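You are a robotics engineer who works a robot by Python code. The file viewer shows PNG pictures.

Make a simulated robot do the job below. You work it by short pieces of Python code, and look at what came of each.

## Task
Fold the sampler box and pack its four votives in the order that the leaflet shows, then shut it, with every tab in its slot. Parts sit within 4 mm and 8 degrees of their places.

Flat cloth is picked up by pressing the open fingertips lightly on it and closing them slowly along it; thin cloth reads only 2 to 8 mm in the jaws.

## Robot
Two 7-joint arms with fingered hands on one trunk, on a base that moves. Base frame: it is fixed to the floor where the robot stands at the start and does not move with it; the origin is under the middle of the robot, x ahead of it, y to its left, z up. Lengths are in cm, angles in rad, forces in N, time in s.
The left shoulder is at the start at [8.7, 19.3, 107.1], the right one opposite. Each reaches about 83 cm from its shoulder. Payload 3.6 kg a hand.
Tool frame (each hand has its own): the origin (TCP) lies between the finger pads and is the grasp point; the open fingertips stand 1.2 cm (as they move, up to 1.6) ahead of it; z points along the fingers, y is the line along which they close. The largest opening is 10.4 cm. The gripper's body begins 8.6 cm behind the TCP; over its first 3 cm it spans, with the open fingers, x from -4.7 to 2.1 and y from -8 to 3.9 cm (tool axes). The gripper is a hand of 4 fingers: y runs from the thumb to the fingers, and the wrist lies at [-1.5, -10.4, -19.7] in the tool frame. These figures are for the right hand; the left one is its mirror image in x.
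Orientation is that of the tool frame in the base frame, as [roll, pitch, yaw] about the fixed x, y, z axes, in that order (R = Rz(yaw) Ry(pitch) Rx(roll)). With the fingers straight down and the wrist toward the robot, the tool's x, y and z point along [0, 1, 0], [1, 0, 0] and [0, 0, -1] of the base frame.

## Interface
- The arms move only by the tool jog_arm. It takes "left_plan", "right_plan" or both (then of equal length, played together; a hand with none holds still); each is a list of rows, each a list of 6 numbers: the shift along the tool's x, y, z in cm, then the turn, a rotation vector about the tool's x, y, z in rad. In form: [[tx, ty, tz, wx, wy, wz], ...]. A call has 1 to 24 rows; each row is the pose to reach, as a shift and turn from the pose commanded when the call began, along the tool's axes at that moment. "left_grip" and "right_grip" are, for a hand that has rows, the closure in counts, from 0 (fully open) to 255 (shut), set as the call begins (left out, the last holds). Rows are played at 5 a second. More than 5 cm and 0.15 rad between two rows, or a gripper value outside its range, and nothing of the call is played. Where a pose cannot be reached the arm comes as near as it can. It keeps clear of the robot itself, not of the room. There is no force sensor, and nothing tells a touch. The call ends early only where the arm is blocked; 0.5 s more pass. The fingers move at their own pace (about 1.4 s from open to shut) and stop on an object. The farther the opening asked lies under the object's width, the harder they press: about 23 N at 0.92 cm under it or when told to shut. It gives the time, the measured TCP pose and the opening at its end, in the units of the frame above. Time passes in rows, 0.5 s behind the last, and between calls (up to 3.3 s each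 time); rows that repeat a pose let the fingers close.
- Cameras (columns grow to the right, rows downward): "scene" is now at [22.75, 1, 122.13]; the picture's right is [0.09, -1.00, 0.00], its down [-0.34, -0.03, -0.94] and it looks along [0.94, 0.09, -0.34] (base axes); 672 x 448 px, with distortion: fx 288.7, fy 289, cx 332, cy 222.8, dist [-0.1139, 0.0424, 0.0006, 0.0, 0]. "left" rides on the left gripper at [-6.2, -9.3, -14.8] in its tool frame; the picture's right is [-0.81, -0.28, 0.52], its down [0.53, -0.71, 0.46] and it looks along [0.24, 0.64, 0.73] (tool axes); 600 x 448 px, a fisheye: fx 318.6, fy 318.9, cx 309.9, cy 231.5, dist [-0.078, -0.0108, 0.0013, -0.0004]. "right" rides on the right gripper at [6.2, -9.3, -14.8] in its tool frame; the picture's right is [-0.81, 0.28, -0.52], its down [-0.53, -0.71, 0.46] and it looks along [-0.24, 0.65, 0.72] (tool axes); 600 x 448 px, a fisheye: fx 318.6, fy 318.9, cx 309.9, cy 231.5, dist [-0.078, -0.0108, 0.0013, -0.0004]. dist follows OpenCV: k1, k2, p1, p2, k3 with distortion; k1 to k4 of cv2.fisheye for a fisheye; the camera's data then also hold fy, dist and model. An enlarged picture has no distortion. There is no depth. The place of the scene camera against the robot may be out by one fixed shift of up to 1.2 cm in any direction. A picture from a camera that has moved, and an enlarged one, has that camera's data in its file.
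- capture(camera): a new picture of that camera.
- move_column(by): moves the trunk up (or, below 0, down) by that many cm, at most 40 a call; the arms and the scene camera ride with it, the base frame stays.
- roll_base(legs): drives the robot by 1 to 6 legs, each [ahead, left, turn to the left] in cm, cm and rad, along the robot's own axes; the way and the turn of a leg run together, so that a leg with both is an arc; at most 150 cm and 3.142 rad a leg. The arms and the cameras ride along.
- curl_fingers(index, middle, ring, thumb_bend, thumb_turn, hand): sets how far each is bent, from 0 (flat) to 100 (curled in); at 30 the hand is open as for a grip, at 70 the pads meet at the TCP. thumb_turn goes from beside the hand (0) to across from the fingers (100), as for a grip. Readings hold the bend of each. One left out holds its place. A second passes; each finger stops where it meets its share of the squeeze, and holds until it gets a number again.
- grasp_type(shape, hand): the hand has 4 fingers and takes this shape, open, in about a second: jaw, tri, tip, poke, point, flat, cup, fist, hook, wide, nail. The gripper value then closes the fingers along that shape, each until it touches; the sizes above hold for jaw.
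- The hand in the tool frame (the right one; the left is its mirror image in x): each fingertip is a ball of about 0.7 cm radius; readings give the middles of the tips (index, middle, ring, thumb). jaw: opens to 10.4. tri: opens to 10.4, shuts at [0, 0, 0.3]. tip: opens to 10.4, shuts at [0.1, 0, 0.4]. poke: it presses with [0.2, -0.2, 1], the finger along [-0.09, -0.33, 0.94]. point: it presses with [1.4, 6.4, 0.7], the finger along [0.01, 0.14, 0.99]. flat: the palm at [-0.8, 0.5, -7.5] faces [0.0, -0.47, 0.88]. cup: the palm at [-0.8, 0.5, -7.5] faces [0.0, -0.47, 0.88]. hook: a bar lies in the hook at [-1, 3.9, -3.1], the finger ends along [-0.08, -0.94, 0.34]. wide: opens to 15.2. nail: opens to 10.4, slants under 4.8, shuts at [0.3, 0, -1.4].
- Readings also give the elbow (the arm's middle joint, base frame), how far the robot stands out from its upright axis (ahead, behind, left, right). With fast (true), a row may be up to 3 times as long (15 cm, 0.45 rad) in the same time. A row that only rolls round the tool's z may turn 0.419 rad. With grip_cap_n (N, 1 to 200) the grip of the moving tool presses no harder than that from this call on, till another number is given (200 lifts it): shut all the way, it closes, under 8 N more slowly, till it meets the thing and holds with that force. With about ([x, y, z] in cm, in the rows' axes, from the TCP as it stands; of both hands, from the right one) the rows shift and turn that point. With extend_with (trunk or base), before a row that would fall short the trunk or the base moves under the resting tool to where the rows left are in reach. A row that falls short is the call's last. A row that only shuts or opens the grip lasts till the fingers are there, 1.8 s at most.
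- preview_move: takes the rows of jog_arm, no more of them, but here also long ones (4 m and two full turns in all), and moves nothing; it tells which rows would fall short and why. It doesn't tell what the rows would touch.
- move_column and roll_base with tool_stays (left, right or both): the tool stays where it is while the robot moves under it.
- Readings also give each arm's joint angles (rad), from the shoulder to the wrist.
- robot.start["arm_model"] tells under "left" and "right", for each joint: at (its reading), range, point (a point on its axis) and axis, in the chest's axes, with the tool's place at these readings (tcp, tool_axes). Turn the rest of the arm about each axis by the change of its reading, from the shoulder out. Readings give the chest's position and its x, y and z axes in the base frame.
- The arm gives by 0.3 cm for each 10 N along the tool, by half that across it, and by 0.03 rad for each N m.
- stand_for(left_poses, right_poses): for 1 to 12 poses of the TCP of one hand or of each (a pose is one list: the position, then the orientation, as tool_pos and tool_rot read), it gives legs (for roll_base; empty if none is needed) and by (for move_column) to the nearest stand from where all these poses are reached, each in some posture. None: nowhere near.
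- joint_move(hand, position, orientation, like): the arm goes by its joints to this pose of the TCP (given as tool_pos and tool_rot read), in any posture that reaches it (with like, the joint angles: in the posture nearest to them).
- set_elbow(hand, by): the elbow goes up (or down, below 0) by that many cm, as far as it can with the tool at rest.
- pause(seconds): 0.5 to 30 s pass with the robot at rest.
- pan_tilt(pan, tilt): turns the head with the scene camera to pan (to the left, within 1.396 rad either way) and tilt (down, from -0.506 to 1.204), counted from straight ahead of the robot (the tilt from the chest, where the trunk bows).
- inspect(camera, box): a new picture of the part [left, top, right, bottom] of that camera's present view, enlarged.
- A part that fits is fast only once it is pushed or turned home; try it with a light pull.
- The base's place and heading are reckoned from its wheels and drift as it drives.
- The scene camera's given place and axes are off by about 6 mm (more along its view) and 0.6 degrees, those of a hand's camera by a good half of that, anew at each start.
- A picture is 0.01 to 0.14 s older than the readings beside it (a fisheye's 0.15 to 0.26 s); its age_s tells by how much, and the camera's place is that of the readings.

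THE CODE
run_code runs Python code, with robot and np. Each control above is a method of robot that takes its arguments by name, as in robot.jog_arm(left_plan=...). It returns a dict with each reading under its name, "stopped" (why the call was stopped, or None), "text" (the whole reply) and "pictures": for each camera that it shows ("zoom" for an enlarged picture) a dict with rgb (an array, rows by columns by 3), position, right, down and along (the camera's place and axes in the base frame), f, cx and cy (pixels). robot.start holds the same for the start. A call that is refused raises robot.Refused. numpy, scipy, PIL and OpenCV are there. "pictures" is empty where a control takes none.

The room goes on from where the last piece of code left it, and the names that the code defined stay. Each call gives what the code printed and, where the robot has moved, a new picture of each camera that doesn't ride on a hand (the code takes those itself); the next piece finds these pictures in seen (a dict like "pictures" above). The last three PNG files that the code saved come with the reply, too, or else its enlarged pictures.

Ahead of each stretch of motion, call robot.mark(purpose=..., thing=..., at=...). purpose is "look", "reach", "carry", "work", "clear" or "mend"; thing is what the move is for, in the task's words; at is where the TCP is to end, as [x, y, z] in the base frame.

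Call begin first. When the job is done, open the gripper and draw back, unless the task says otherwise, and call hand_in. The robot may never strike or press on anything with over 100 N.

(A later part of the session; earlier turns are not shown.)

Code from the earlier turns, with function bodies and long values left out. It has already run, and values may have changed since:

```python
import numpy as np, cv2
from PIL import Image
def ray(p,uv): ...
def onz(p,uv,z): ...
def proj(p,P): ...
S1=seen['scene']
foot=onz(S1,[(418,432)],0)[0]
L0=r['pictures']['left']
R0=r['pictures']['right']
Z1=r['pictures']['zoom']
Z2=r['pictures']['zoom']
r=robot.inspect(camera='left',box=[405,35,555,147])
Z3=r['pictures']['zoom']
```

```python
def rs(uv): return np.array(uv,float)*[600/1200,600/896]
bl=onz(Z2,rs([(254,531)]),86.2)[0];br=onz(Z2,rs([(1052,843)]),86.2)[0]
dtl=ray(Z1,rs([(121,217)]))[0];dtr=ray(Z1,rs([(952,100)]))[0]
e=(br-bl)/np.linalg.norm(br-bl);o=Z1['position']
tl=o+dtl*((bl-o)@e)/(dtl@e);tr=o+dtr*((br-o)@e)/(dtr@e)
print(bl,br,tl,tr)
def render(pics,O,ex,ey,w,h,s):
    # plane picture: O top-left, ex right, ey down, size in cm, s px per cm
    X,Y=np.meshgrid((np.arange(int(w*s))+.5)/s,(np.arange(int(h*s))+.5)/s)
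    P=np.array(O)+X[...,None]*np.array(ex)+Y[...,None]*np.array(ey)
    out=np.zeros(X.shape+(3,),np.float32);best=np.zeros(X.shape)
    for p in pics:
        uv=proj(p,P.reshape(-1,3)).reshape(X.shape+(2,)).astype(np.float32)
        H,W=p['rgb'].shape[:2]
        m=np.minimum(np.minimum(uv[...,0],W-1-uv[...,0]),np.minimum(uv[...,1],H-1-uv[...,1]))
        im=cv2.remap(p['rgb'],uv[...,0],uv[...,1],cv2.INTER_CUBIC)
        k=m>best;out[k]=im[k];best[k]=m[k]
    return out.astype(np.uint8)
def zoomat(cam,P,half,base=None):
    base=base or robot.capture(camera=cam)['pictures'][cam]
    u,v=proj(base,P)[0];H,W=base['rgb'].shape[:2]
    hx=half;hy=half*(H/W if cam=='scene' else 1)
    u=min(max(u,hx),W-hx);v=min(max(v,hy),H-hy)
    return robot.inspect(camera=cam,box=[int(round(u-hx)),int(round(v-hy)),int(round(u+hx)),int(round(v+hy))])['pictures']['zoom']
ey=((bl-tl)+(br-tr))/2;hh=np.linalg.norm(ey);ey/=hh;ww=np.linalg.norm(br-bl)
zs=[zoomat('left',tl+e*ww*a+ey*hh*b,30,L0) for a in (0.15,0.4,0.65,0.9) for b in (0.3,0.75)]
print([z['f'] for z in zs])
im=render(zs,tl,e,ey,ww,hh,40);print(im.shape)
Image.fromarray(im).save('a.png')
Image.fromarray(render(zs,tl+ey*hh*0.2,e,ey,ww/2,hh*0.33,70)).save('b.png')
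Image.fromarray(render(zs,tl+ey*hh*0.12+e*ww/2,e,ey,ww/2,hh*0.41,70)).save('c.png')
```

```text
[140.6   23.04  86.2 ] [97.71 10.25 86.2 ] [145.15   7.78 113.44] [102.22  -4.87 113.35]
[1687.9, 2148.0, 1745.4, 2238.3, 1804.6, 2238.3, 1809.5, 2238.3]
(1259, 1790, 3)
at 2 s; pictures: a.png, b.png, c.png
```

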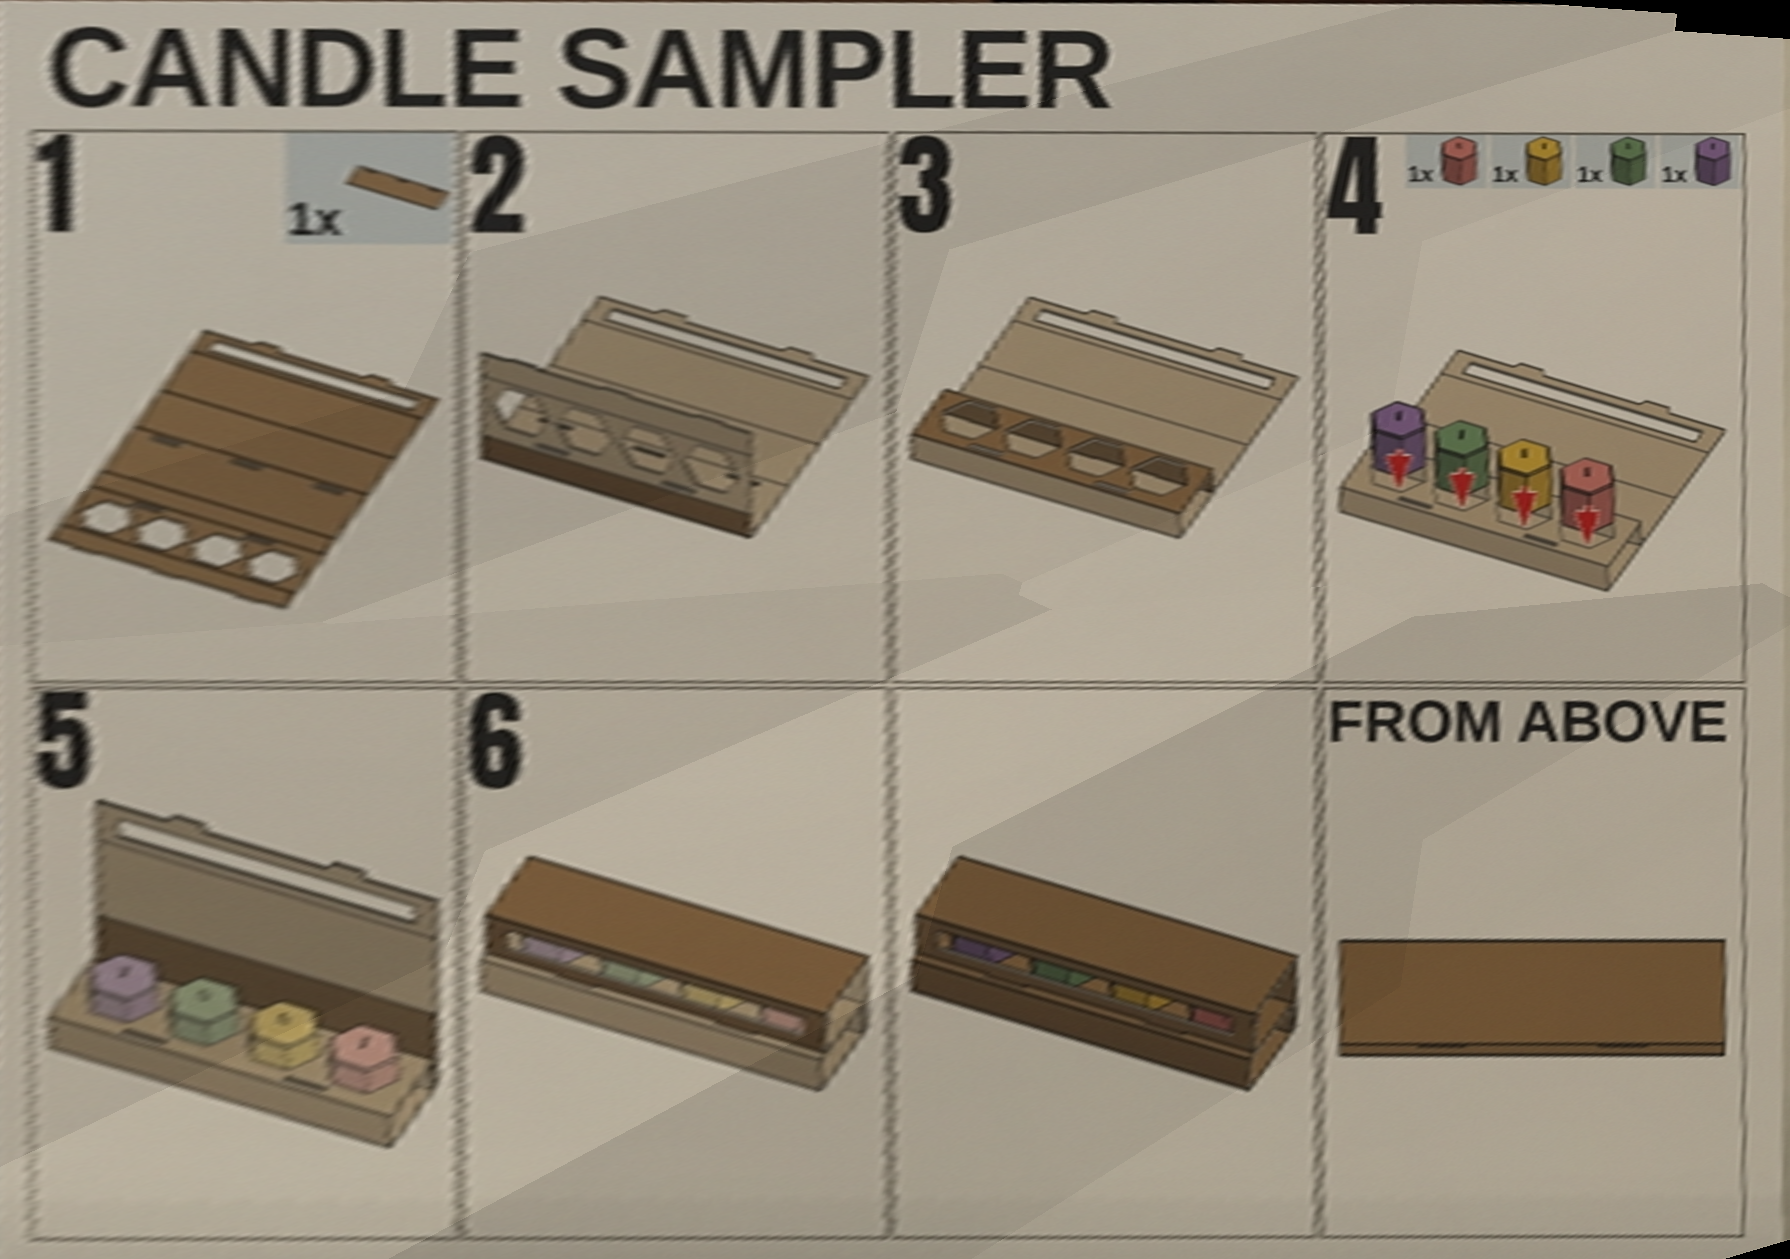

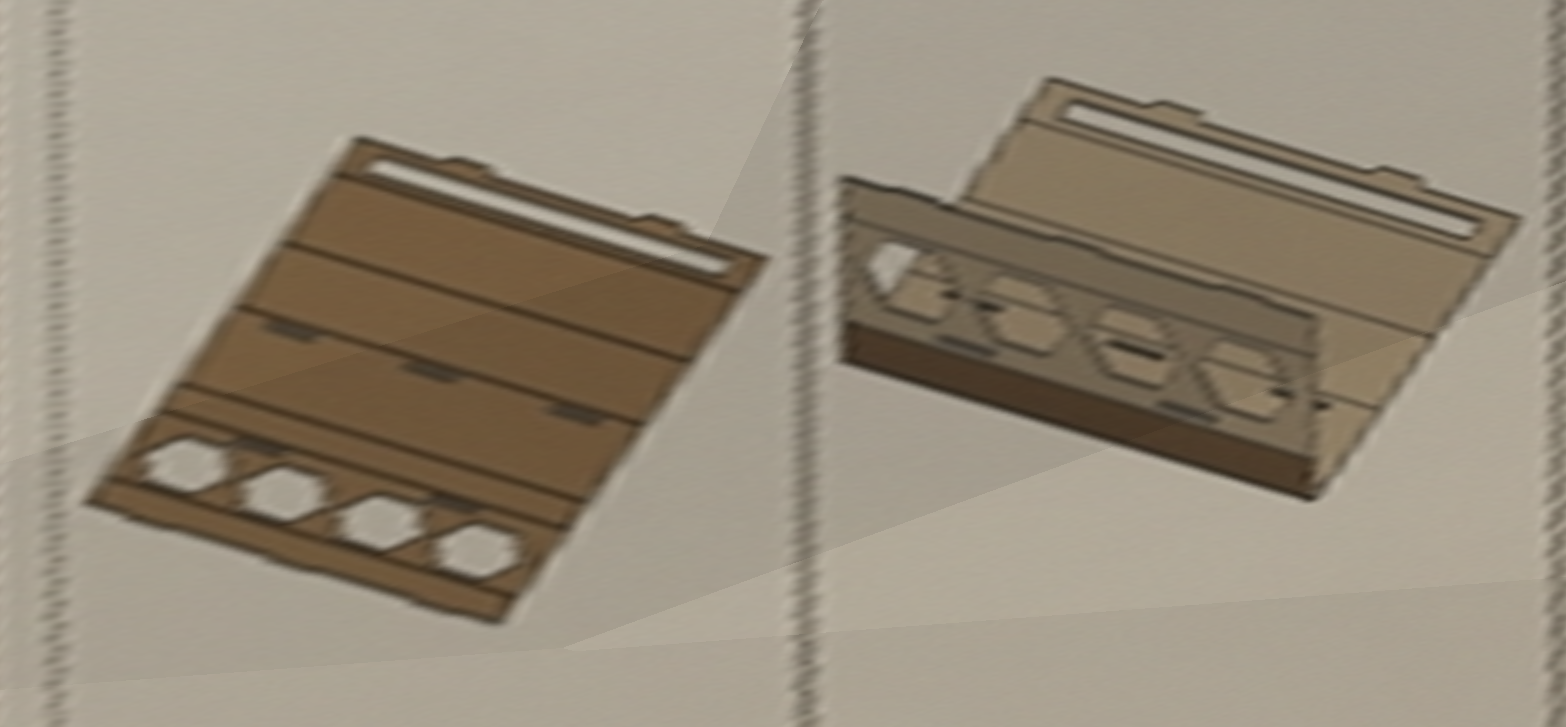

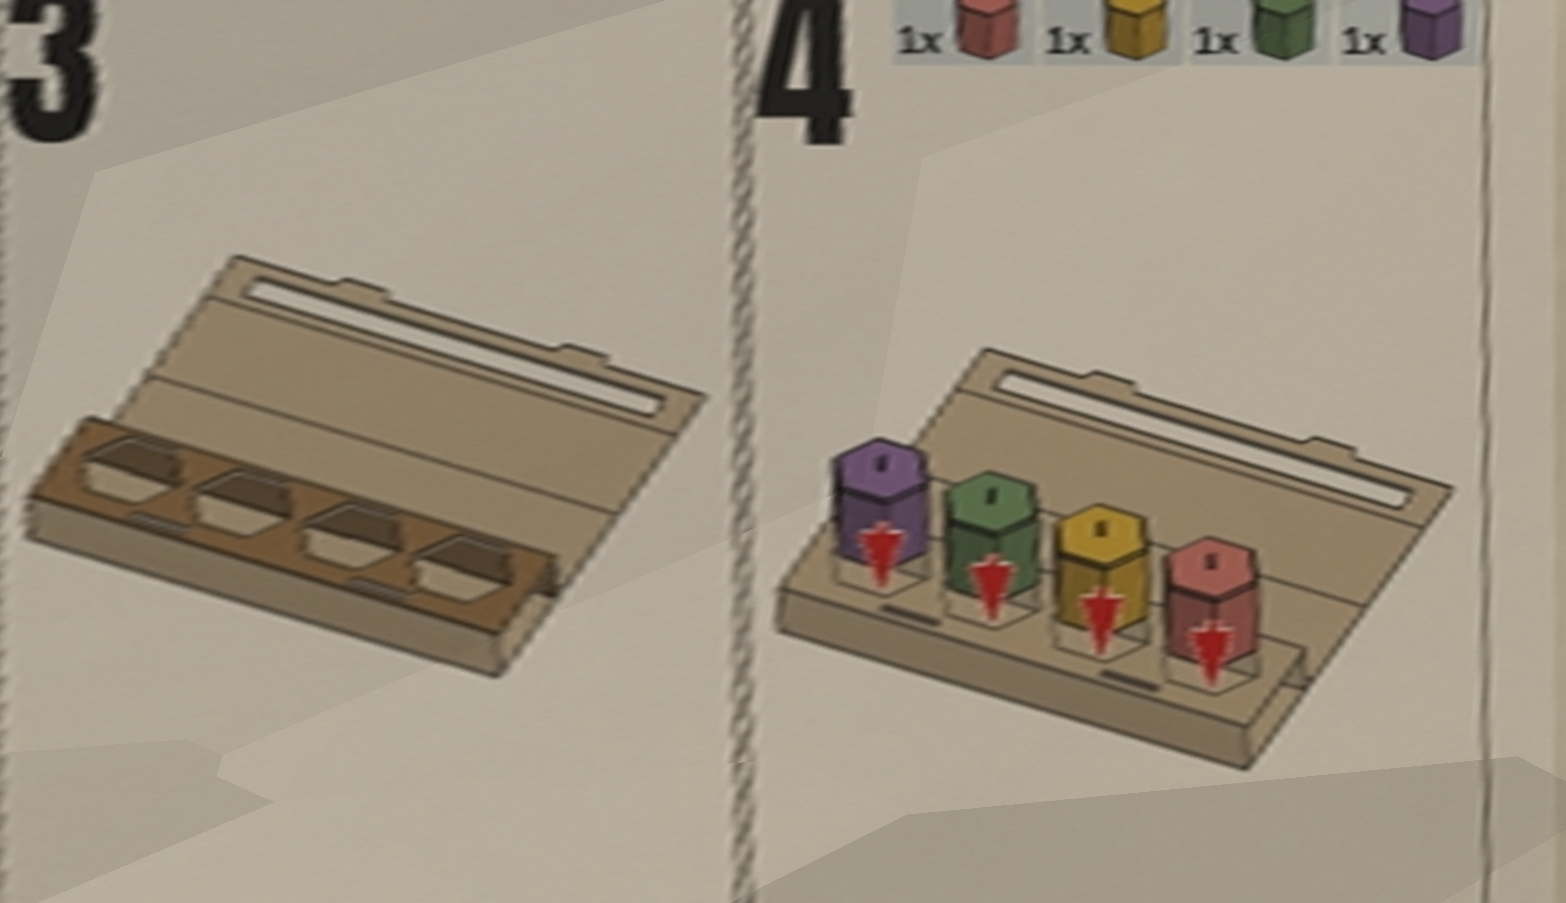

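```python
from PIL import ImageDraw
a=np.radians(15.3);U=np.array([np.cos(a),np.sin(a),0]);N=np.array([-np.sin(a),np.cos(a),0]);Z=np.array([0,0,1.]);C0=np.array([53.6,7.6,0])
def cw(u,n,z): return C0+u*U+n*N+z*Z
def wc(P): 
    P=np.array(P,float)-C0; return np.stack([P@U,P@N,P@Z],-1)
def topview(pics,u0,u1,n0,n1,z,s,grid=5):
    # picture: right = -N (from n0 down to n1), up = +U
    im=Image.fromarray(render(pics,cw(u1,n0,z),-N,-U,n0-n1,u1-u0,s));d=ImageDraw.Draw(im)
    for n in np.arange(np.ceil(n1/grid)*grid,n0,grid):
        x=(n0-n)*s;d.line([(x,0),(x,14)],fill=(255,255,0));d.text((x+2,14),'%g'%n,fill=(255,255,0))
        for u in np.arange(np.ceil(u0/grid)*grid,u1,grid):
            y=(u1-u)*s;d.line([(x-3,y),(x+3,y)],fill=(255,0,0));d.line([(x,y-3),(x,y+3)],fill=(255,0,0))
    for u in np.arange(np.ceil(u0/grid)*grid,u1,grid):
        y=(u1-u)*s;d.line([(0,y),(14,y)],fill=(255,255,0));d.text((16,y-5),'%g'%u,fill=(255,255,0))
    return im
zl=[zoomat('left',cw(u,n,86),36,L0) for u in (12,24,36) for n in (-12,-28,-42,-55)]
zr=[zoomat('right',cw(u,n,86),40,R0) for u in (12,24,36) for n in (-12,-26,-40,-54)]
topview(zl,-2,46,2,-64,86,22).save('a.png')
topview(zr,-2,46,2,-64,86,22).save('b.png')
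```

```text
at 2 s; pictures: a.png, b.png
```

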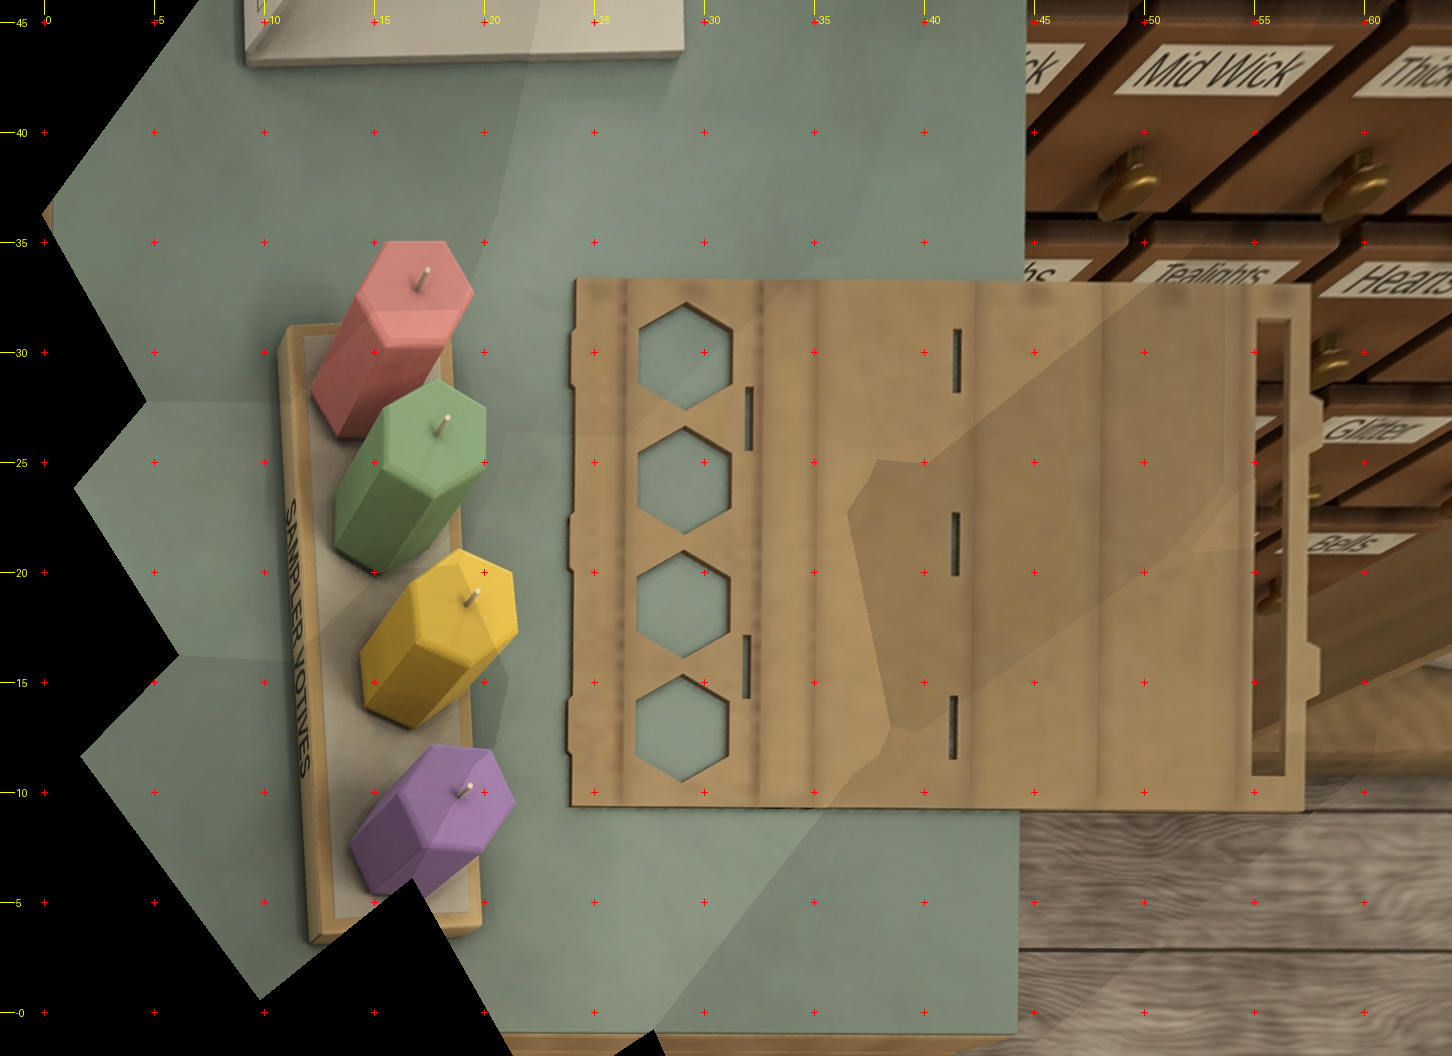

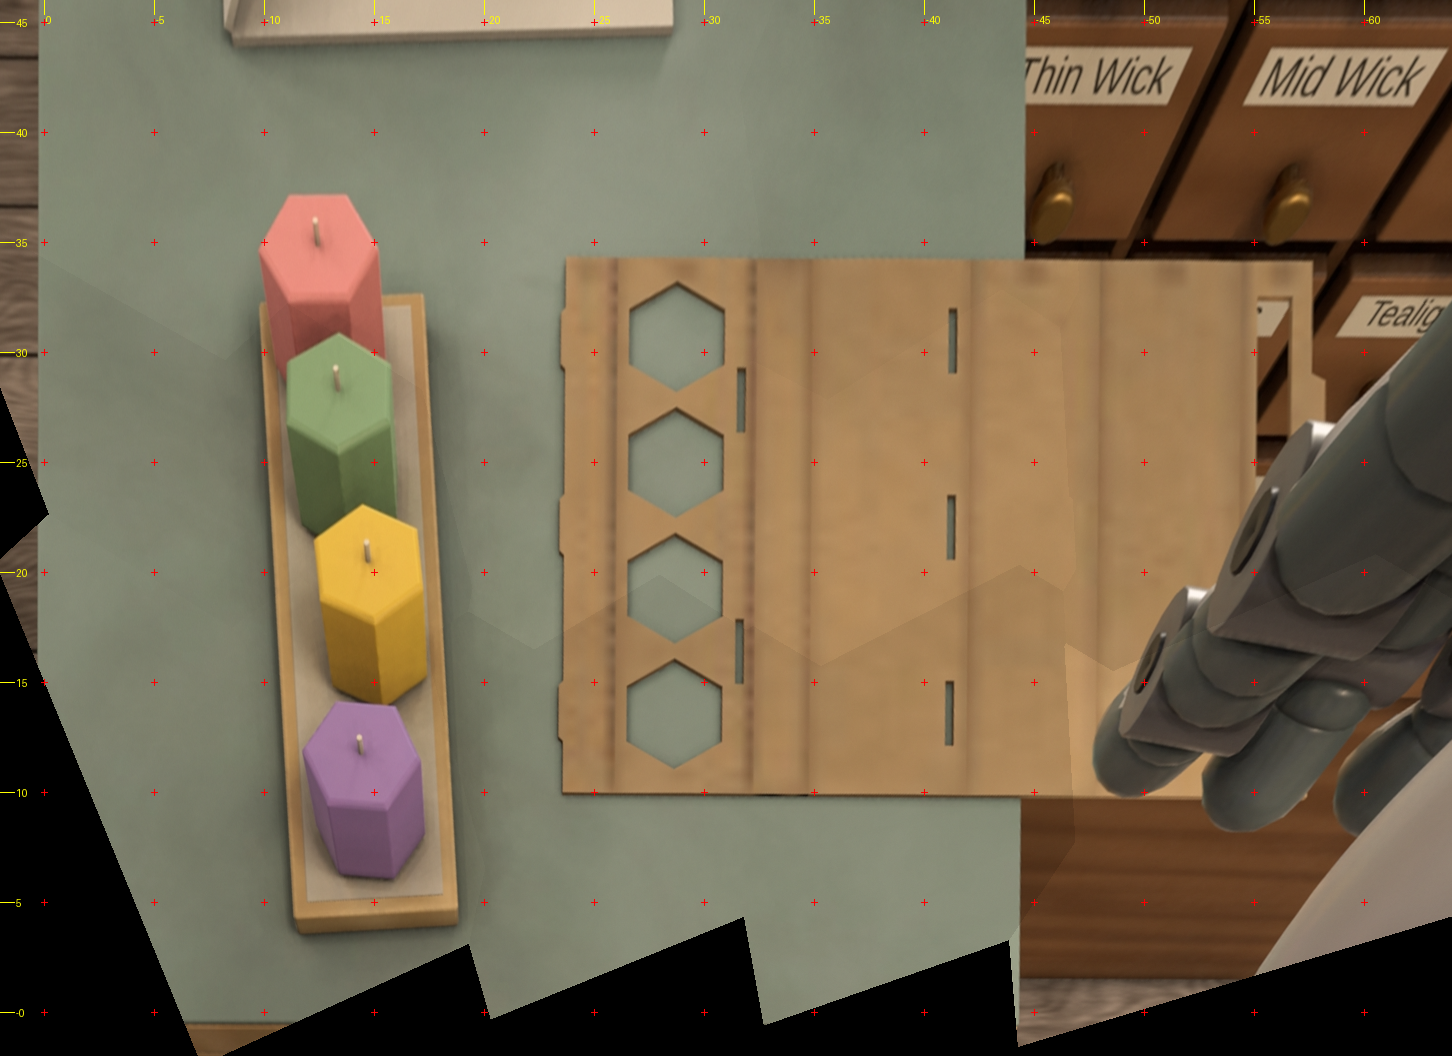

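```python
import time
print(wc(onz(R0,np.array([(845,806),(940,796),(843,890),(940,870),(400,678),(220,622),(600,520),(690,545)])/2,0)))
print(wc([0.12,-0.42,0]))
im=Image.fromarray(render([R0],cw(80,30,0),-N,-U,200,170,5));d=ImageDraw.Draw(im)
for u in range(-80,81,20):
    for n in range(-160,31,20):
        x=(30-n)*5;y=(80-u)*5;d.ellipse([x-2,y-2,x+2,y+2],fill=(255,0,0));d.text((x+3,y),'%d,%d'%(u,n),fill=(255,255,0))
im.save('a.png')
```

```text
[[ -22.84 -185.38    0.  ]
 [ -24.2  -249.82    0.  ]
 [ -54.26 -185.95    0.  ]
 [ -58.79 -251.65    0.  ]
 [  -0.36  -43.88    0.  ]
 [  -1.22   -1.73    0.  ]
 [  54.45  -89.49    0.  ]
 [  55.9  -119.83    0.  ]]
[-53.7    6.38   0.  ]
at 2 s; pictures: a.png
```

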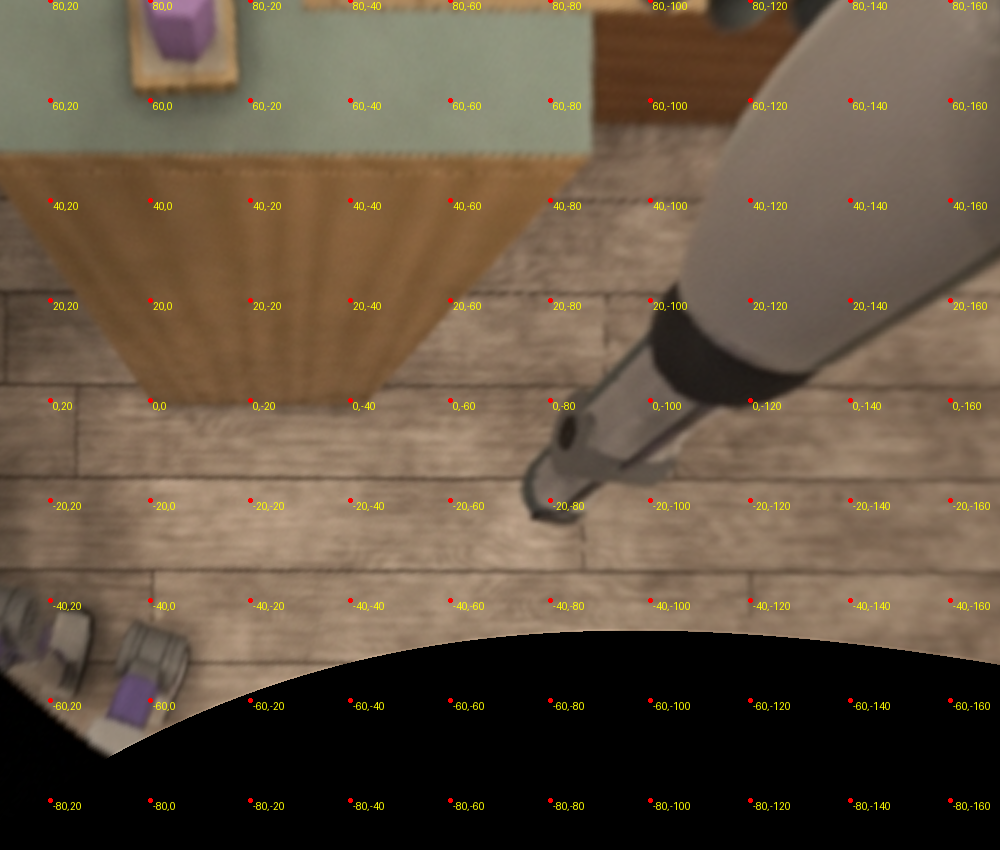

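```python
from scipy.spatial.transform import Rotation as Rot
from scipy.optimize import least_squares
AM=robot.start['arm_model']
def rv(w): return Rot.from_rotvec(w).as_matrix()
def rpy(e): return Rot.from_euler('xyz',e).as_matrix()
def Kx(a): return np.array([[0,-a[2],a[1]],[a[2],0,-a[0]],[-a[1],a[0],0]])
MD={}
for h in ('left','right'):
    m=AM[h];ax=np.array(m['axis']);ax/=np.linalg.norm(ax,axis=1,keepdims=True)
    T=np.array(m['tool_axes']).T;u_,_,v_=np.linalg.svd(T)
    MD[h]=dict(q0=np.array(m['at']),lo=np.array(m['range'])[:,0],hi=np.array(m['range'])[:,1],pt=np.array(m['point']),ax=ax,K=[Kx(a) for a in ax],tcp=np.array(m['tcp']),T=u_@v_)
def fk(h,q,full=False):
    m=MD[h];R=np.eye(3);t=np.zeros(3);pts=[];axs=[]
    for i in range(7):
        pts.append(R@m['pt'][i]+t);axs.append(R@m['ax'][i])
        d=q[i]-m['q0'][i];K=m['K'][i];Ri=np.eye(3)+np.sin(d)*K+(1-np.cos(d))*K@K
        t=t+R@(m['pt'][i]-Ri@m['pt'][i]);R=R@Ri
    p=R@m['tcp']+t;Rt=R@m['T']
    return (p,Rt,np.array(pts),np.array(axs)) if full else (p,Rt)
def logR(R):
    return Rot.from_matrix(R).as_rotvec()
def ik(h,p,R,q,it=60,center=0.0):
    m=MD[h];q=np.clip(np.array(q,float),m['lo'],m['hi']);mid=(m['lo']+m['hi'])/2;hw=(m['hi']-m['lo'])/2
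    for k in range(it):
        pp,RR,pts,axs=fk(h,q,True)
        e=np.r_[(p-pp)/20,logR(R@RR.T)]
        J=np.vstack([np.cross(axs,pp-pts).T/20,axs.T])
        Ji=J.T@np.linalg.inv(J@J.T+1e-3*np.eye(6))
        dq=Ji@e
        if center and k<it-8:
            x=(q-mid)/hw;dq=dq-(np.eye(7)-Ji@J)@(center*x**5/hw)
        n=np.abs(dq).max()
        if n>0.3:dq*=0.3/n
        q=np.clip(q+dq,m['lo'],m['hi'])
        if not center and np.abs(e).max()<1e-4:break
    pp,RR=fk(h,q);return q,np.linalg.norm(p-pp)/20+np.linalg.norm(logR(R@RR.T))
def margin(h,q): m=MD[h];return np.minimum(q-m['lo'],m['hi']-q).min()
st=robot.start;CP=np.array(st['chest position']);CR=np.array(st['chest axes']).T
for h in ('left','right'):
    p,R=fk(h,st[h+'_joint angles']);print(CP+CR@p,st[h+'_tool_pos'],Rot.from_matrix(CR@R).as_euler('xyz'))
def Rx(a): return rv([a,0,0])
def Ry(a): return rv([0,a,0])
def Rz(a): return rv([0,0,a])
def axes(y,z):
    y=np.array(y,float);z=np.array(z,float);z/=np.linalg.norm(z);y=y-z*(y@z);y/=np.linalg.norm(y);return np.stack([np.cross(y,z),y,z],1)
# front fold path in (u,n,z): pinch on the inner wall
def chain(H,sgn,Ls,ths):
    P=np.array(H,float);a=0
    for L,t in zip(Ls,ths):
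        a+=t;P=P+L*np.array([0,sgn*np.cos(a),np.sin(a)])
    return P,a
def foldpath(H,sgn,Ls,n=8):
    out=[]
    for t in np.linspace(0,1,n):out.append(chain(H,sgn,Ls,[t*np.pi/2,0,0]))
    for t in np.linspace(0,1,2*n)[1:]:out.append(chain(H,sgn,Ls,[np.pi/2,t*np.pi/2,t*np.pi/2]))
    return out
rng=np.random.default_rng(0)
def trypath(h,poses,base,dz=0,ns=25):
    m=MD[h];res=[]
    loc=[(CR.T@(P-np.array([base[0],base[1],dz])-CP),CR.T@R) for P,R in poses]
    for s in range(ns):
        q,e=ik(h,*loc[0],rng.uniform(m['lo'],m['hi']),it=70,center=1.0)
        if e>0.01 or any(np.abs(q-r[1][0]).max()<0.2 for r in res):continue
        qs=[q];ok=True
        for p,R in loc[1:]:
            q2,e=ik(h,p,R,q,it=16,center=1.0)
            if e>0.01 or np.abs(q2-q).max()>0.9:ok=False;break
            q=q2;qs.append(q)
        res.append((min(margin(h,x) for x in qs) if ok else -1+len(qs)/len(loc),np.array(qs),ok))
    res.sort(key=lambda r:-(r[0]+(1 if r[2] else 0)));return res
t0=time.time()
for yy in (-1,1):
  R0_=axes([0,0,yy],[1,0,0])
  poses=[(P,Rx(a)@R0_) for P,a in foldpath([-2.3,-31.9,86.4],1,[2.55,6.2,1.2])]
  for bu in (-40,-50,-60):
    for dz in (0,12):
        res=trypath('left',poses,(bu,-33),dz,ns=12)
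        print(yy,bu,dz,[(round(r[0],2),r[2]) for r in res],res[0][1][0] if res else '',res[0][1][-1] if res else '')
print(time.time()-t0)
```

```text
[ 44.95  18.09 116.57] [44.85, 17.96, 116.47] [-3.14 -0.    1.57]
[ 40.63 -24.65 119.67] [40.42, -24.71, 119.69] [ 3.14 -0.    1.57]
-1 -40 0 []  
-1 -40 12 [(np.float64(0.06), True), (-0.83, False), (-0.91, False)] [ 0.14  0.39 -0.69  2.45  2.47  1.18  0.81] [ 0.07  0.17 -0.65  2.13  0.09 -0.03 -1.84]
-1 -50 0 []  
-1 -50 12 [(np.float64(0.13), True), (-0.78, False), (-0.91, False)] [ 0.42  0.27 -0.56  2.26  2.73  1.2   0.65] [ 0.37  0.13 -0.59  1.97  0.28 -0.14 -1.87]
-1 -60 0 [(np.float64(0.0), True), (-0.65, False), (-0.7, False)] [ 0.72 -0.4  -0.13  2.2  -0.37 -1.4   3.  ] [ 1.41  0.55 -1.34  2.02 -0.55 -0.72 -0.14]
-1 -60 12 [(-0.78, False), (-0.87, False)] [ 1.38  0.67 -1.4   1.97 -0.04 -1.3  -1.69] [ 1.67  0.33 -1.67  1.84 -0.04 -2.01 -2.25]
1 -40 0 [(-0.87, False), (-0.87, False), (-0.87, False), (-0.87, False), (-0.87, False)] [ 0.06  0.43 -0.57  2.17  0.7   0.97 -0.89] [-0.    0.53 -0.46  2.41  0.68  0.61 -1.22]
1 -40 12 [(-0.65, False), (-0.65, False), (-0.65, False), (-0.91, False)] [ 0.49  0.58 -1.13  1.67 -2.18 -1.54  2.21] [ 0.6   0.77 -1.15  2.5  -1.03 -0.7  -0.31]
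1 -50 0 [(-0.74, False), (-0.74, False), (-0.74, False), (-0.74, False)] [ 0.49  0.52 -0.74  2.01  1.07  1.01 -1.06] [ 0.39  0.18 -0.25  2.5   0.64 -0.46 -1.59]
1 -50 12 [(-0.09, False), (-0.09, False), (-0.09, False), (-0.09, False)] [ 0.74  0.53 -1.14  1.51 -2.02 -1.46  2.28] [ 0.76 -0.21 -1.09  1.48 -1.3  -1.75 -2.94]
1 -60 0 [(-0.09, False), (-0.09, False), (-0.61, False)] [ 0.53 -0.4   0.16  1.74  2.48 -0.65 -2.79] [ 2.23 -0.26 -2.14  1.5   0.78 -2.   -1.98]
1 -60 12 [(np.float64(0.03), True), (np.float64(0.02), True)] [ 0.79  0.29 -0.78  1.22  0.89  1.19 -0.61] [ 1.34 -0.22 -1.59  0.94 -0.66 -1.93 -2.81]
10.185482025146484
at 2 s; pictures: none, as the robot has not moved
```

```python
CP0,CR0=CP.copy(),CR.copy()
R0_=axes([0,0,-1],[1,0,0])
t0=time.time()
for pitch,cx in ((0.598,7.1),(0.25,2)):
  CR=Ry(pitch);CP=np.array([cx,0,108.26])
  for dz in (10,20):
    for bu in (-38,-46,-54):
      line=[]
      for bn in (-25,-33,-41,-49):
        poses=[(P,Rx(a)@R0_) for P,a in foldpath([-2.3,-31.9,86.4],1,[2.55,6.2,1.2])]
        res=trypath('left',poses,(bu,bn),dz,ns=12)
        line.append('%5.2f%s'%(res[0][0],'*' if res[0][2] else ' ') if res else '  --  ')
      print(pitch,dz,bu,line)
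CP,CR=CP0.copy(),CR0.copy()
print(time.time()-t0)
```

```text
0.598 10 -38 ['-0.83 ', '  --  ', '  --  ', '  --  ']
0.598 10 -46 [' 0.09*', ' 0.10*', ' 0.01*', '-0.91 ']
0.598 10 -54 [' 0.09*', '-0.78 ', ' 0.07*', '-0.74 ']
0.598 20 -38 [' 0.10*', ' 0.29*', ' 0.20*', '-0.70 ']
0.598 20 -46 [' 0.09*', ' 0.28*', ' 0.23*', ' 0.21*']
0.598 20 -54 [' 0.03*', ' 0.16*', ' 0.04*', '-0.70 ']
0.25 10 -38 [' 0.10*', ' 0.06*', '-0.96 ', '-0.96 ']
0.25 10 -46 [' 0.09*', '-0.83 ', ' 0.08*', '-0.74 ']
0.25 10 -54 [' 0.09*', '-0.83 ', ' 0.07*', '-0.74 ']
0.25 20 -38 [' 0.09*', ' 0.28*', ' 0.28*', ' 0.24*']
0.25 20 -46 [' 0.05*', ' 0.23*', ' 0.13*', '-0.70 ']
0.25 20 -54 ['-0.61 ', ' 0.09*', '-0.70 ', '-0.65 ']
37.273720026016235
at 2 s; pictures: none, as the robot has not moved
```

```python
a=np.radians(14.9);U=np.array([np.cos(a),np.sin(a),0]);N=np.array([-np.sin(a),np.cos(a),0])
RW=np.stack([U,N,Z],1)
ST=dict(robot.start)
def upd(r):
    global CP,CR
    ST.update({k:v for k,v in r.items() if k not in('pictures',)})
    if r.get('stopped'):print('STOPPED',r['stopped'])
    return r
def leg_to(u,n,head=a):
    x,y,h=ST['robot x, y, heading'];th=head-h
    d=Rz(-(h+th/2))@(cw(u,n,0)-[x,y,0]);s=np.sinc(th/2/np.pi)
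    return [float(d[0]/s),float(d[1]/s),float(th)]
lg=leg_to(-42,-35);print(lg)
robot.mark(purpose='reach',thing='sampler box blank, from the end of the counter',at=[67,-51,119.7])
upd(robot.pan_tilt(pan=0.0,tilt=0.68))
r=upd(robot.roll_base(legs=[lg]));print(r['text'])
x,y,h=ST['robot x, y, heading'];print(wc([x,y,0]),np.degrees(h))
```

```text
[16.969007455525663, -39.2580509950621, 0.25805405854715513]
time: 7.3
left_tool_pos: [60.85, -7.74, 116.4]
left_tool_rot: [3.141, 0.0, 1.824]
left_opening: 10.35
left_shape: jaw
left_bend: [30.0, 30.0, 30.0, 30.0, 97.0]
left_fingertips: [[-0.69, 5.75, 0.31], [1.14, 5.86, 0.42], [2.81, 6.03, 0.04], [0.05, -5.87, 0.28]]
left_joint angles: [2.55, 0.829, -0.969, 1.934, 1.541, -2.011, 1.045]
left_elbow: [40.12, 10.12, 117.21]
right_tool_pos: [67.43, -50.17, 119.64]
right_tool_rot: [3.141, -0.001, 1.825]
right_opening: 10.37
right_shape: jaw
right_bend: [30.0, 30.0, 30.0, 30.0, 97.0]
right_fingertips: [[0.58, 5.79, 0.26], [-1.15, 5.86, 0.46], [-2.84, 5.9, 0.06], [0.04, -5.93, 0.29]]
right_joint angles: [0.674, 2.231, 0.695, 1.916, 2.091, -1.405, 0.702]
right_elbow: [41.85, -75.4, 127.77]
trunk travel left (down, up): [-30.0, 23.6]
robot x, y, heading: [21.97, -36.64, 0.252]
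stands out: [52.4, 28.4, 48.3, 50.6]
chest position: [28.86, -34.63, 108.17]
chest axes: [[0.8005, 0.2067, -0.5626], [-0.2504, 0.9682, -0.0005], [0.5446, 0.1413, 0.8267]]
head pan, tilt: [0.0, 0.682]
[-41.94 -34.62   0.  ] 14.438536437296746
at 7 s; pictures: scene
```

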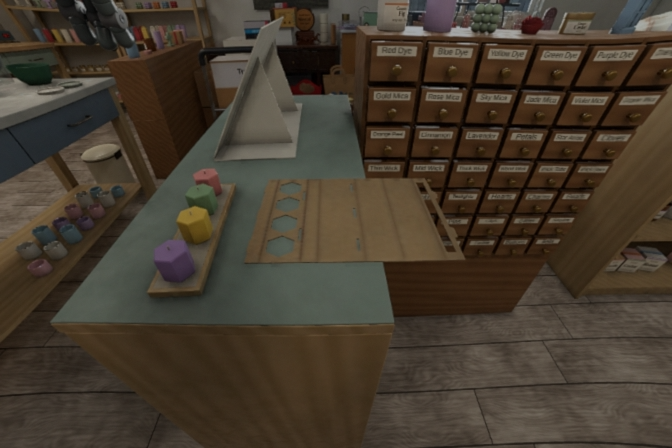

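```python
S2=seen['scene']
def sv(p,name,k=2): Image.fromarray(p['rgb']).resize((p['rgb'].shape[1]*k,p['rgb'].shape[0]*k),Image.LANCZOS).save(name)
z1=zoomat('scene',cw(12,-31,86),54,S2);sv(z1,'a.png')
z2=zoomat('scene',cw(12,-49,86),54,S2);sv(z2,'b.png')
zs2=[zoomat('scene',cw(u,n,86),56,S2) for u in (2,14,28) for n in (-4,-18,-32,-46,-56)]
topview(zs2,-3,46,2,-64,86,22).save('c.png')
zl2=robot.capture(camera='left')['pictures']['left'];zr2=robot.capture(camera='right')['pictures']['right']
print(wc(S2['position']),wc(zl2['position']),wc(zr2['position']))
```

```text
[-20.11 -34.55 118.58] [ -6.29 -22.89 131.16] [-10.63 -53.08 134.41]
at 7 s; pictures: a.png, b.png, c.png
```

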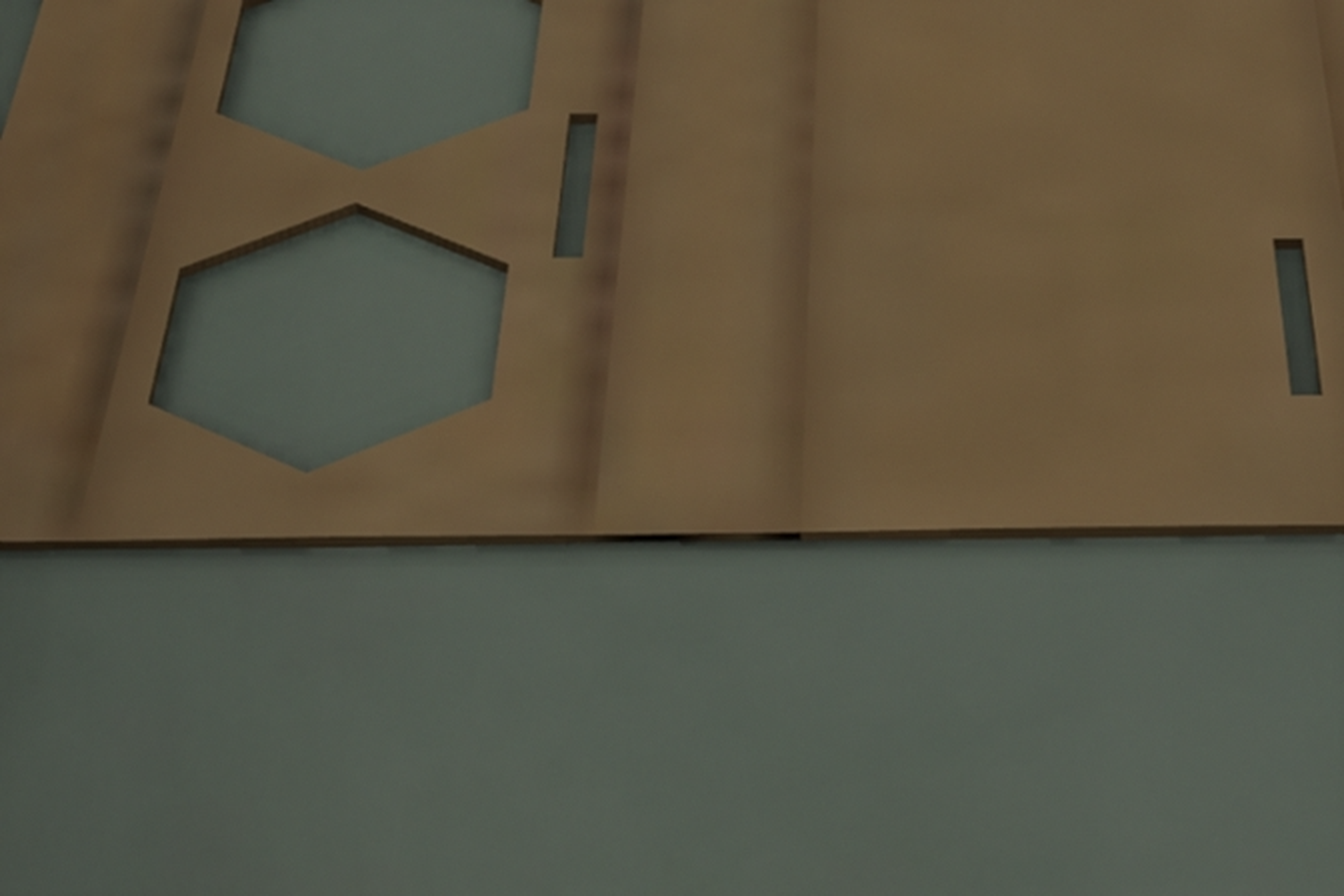

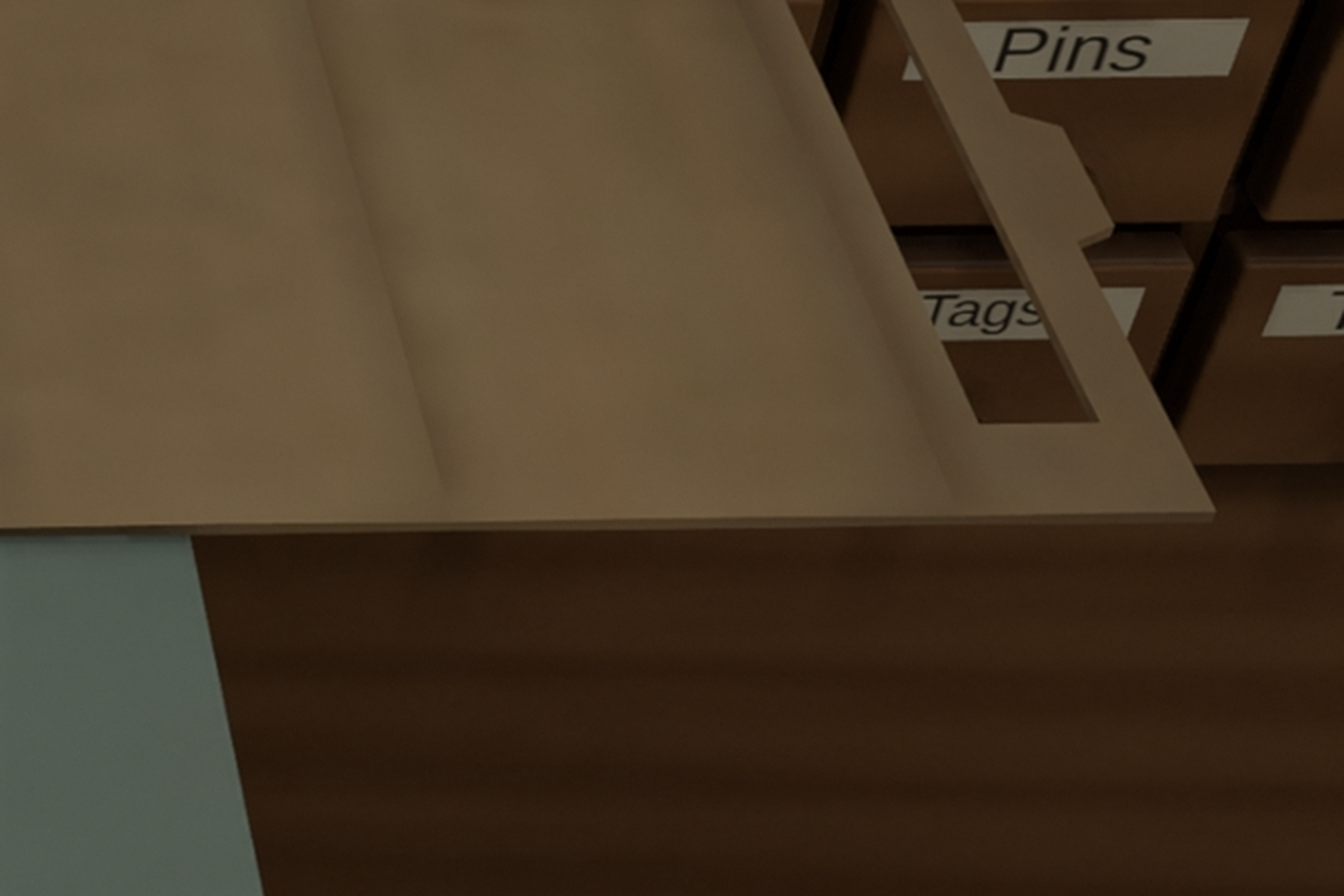

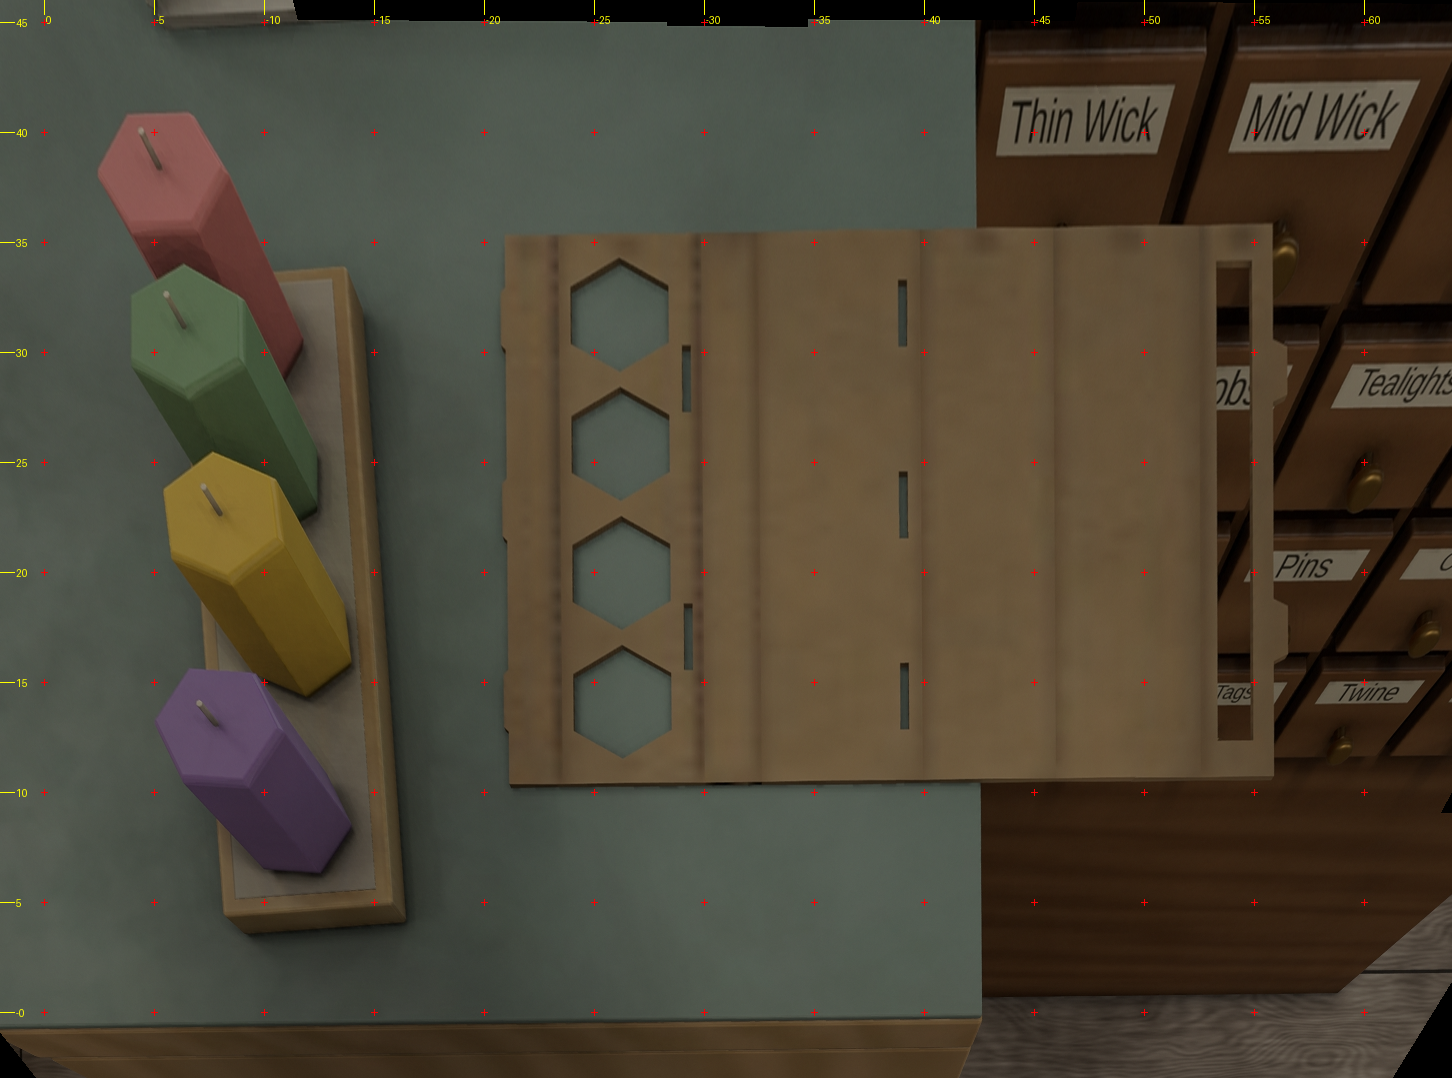

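```python
L2,R2=zl2,zr2
zl2=[zoomat('left',cw(u,n,86),45,L2) for u in (2,12,22,32) for n in (-12,-24,-36,-50)]
zr2=[zoomat('right',cw(u,n,86),45,R2) for u in (2,12,22,32) for n in (-12,-24,-36,-50)]
topview(zl2,-3,40,-2,-60,86,25).save('a.png')
topview(zr2,-3,40,-2,-60,86,25).save('b.png')
```

```text
at 7 s; pictures: a.png, b.png
```

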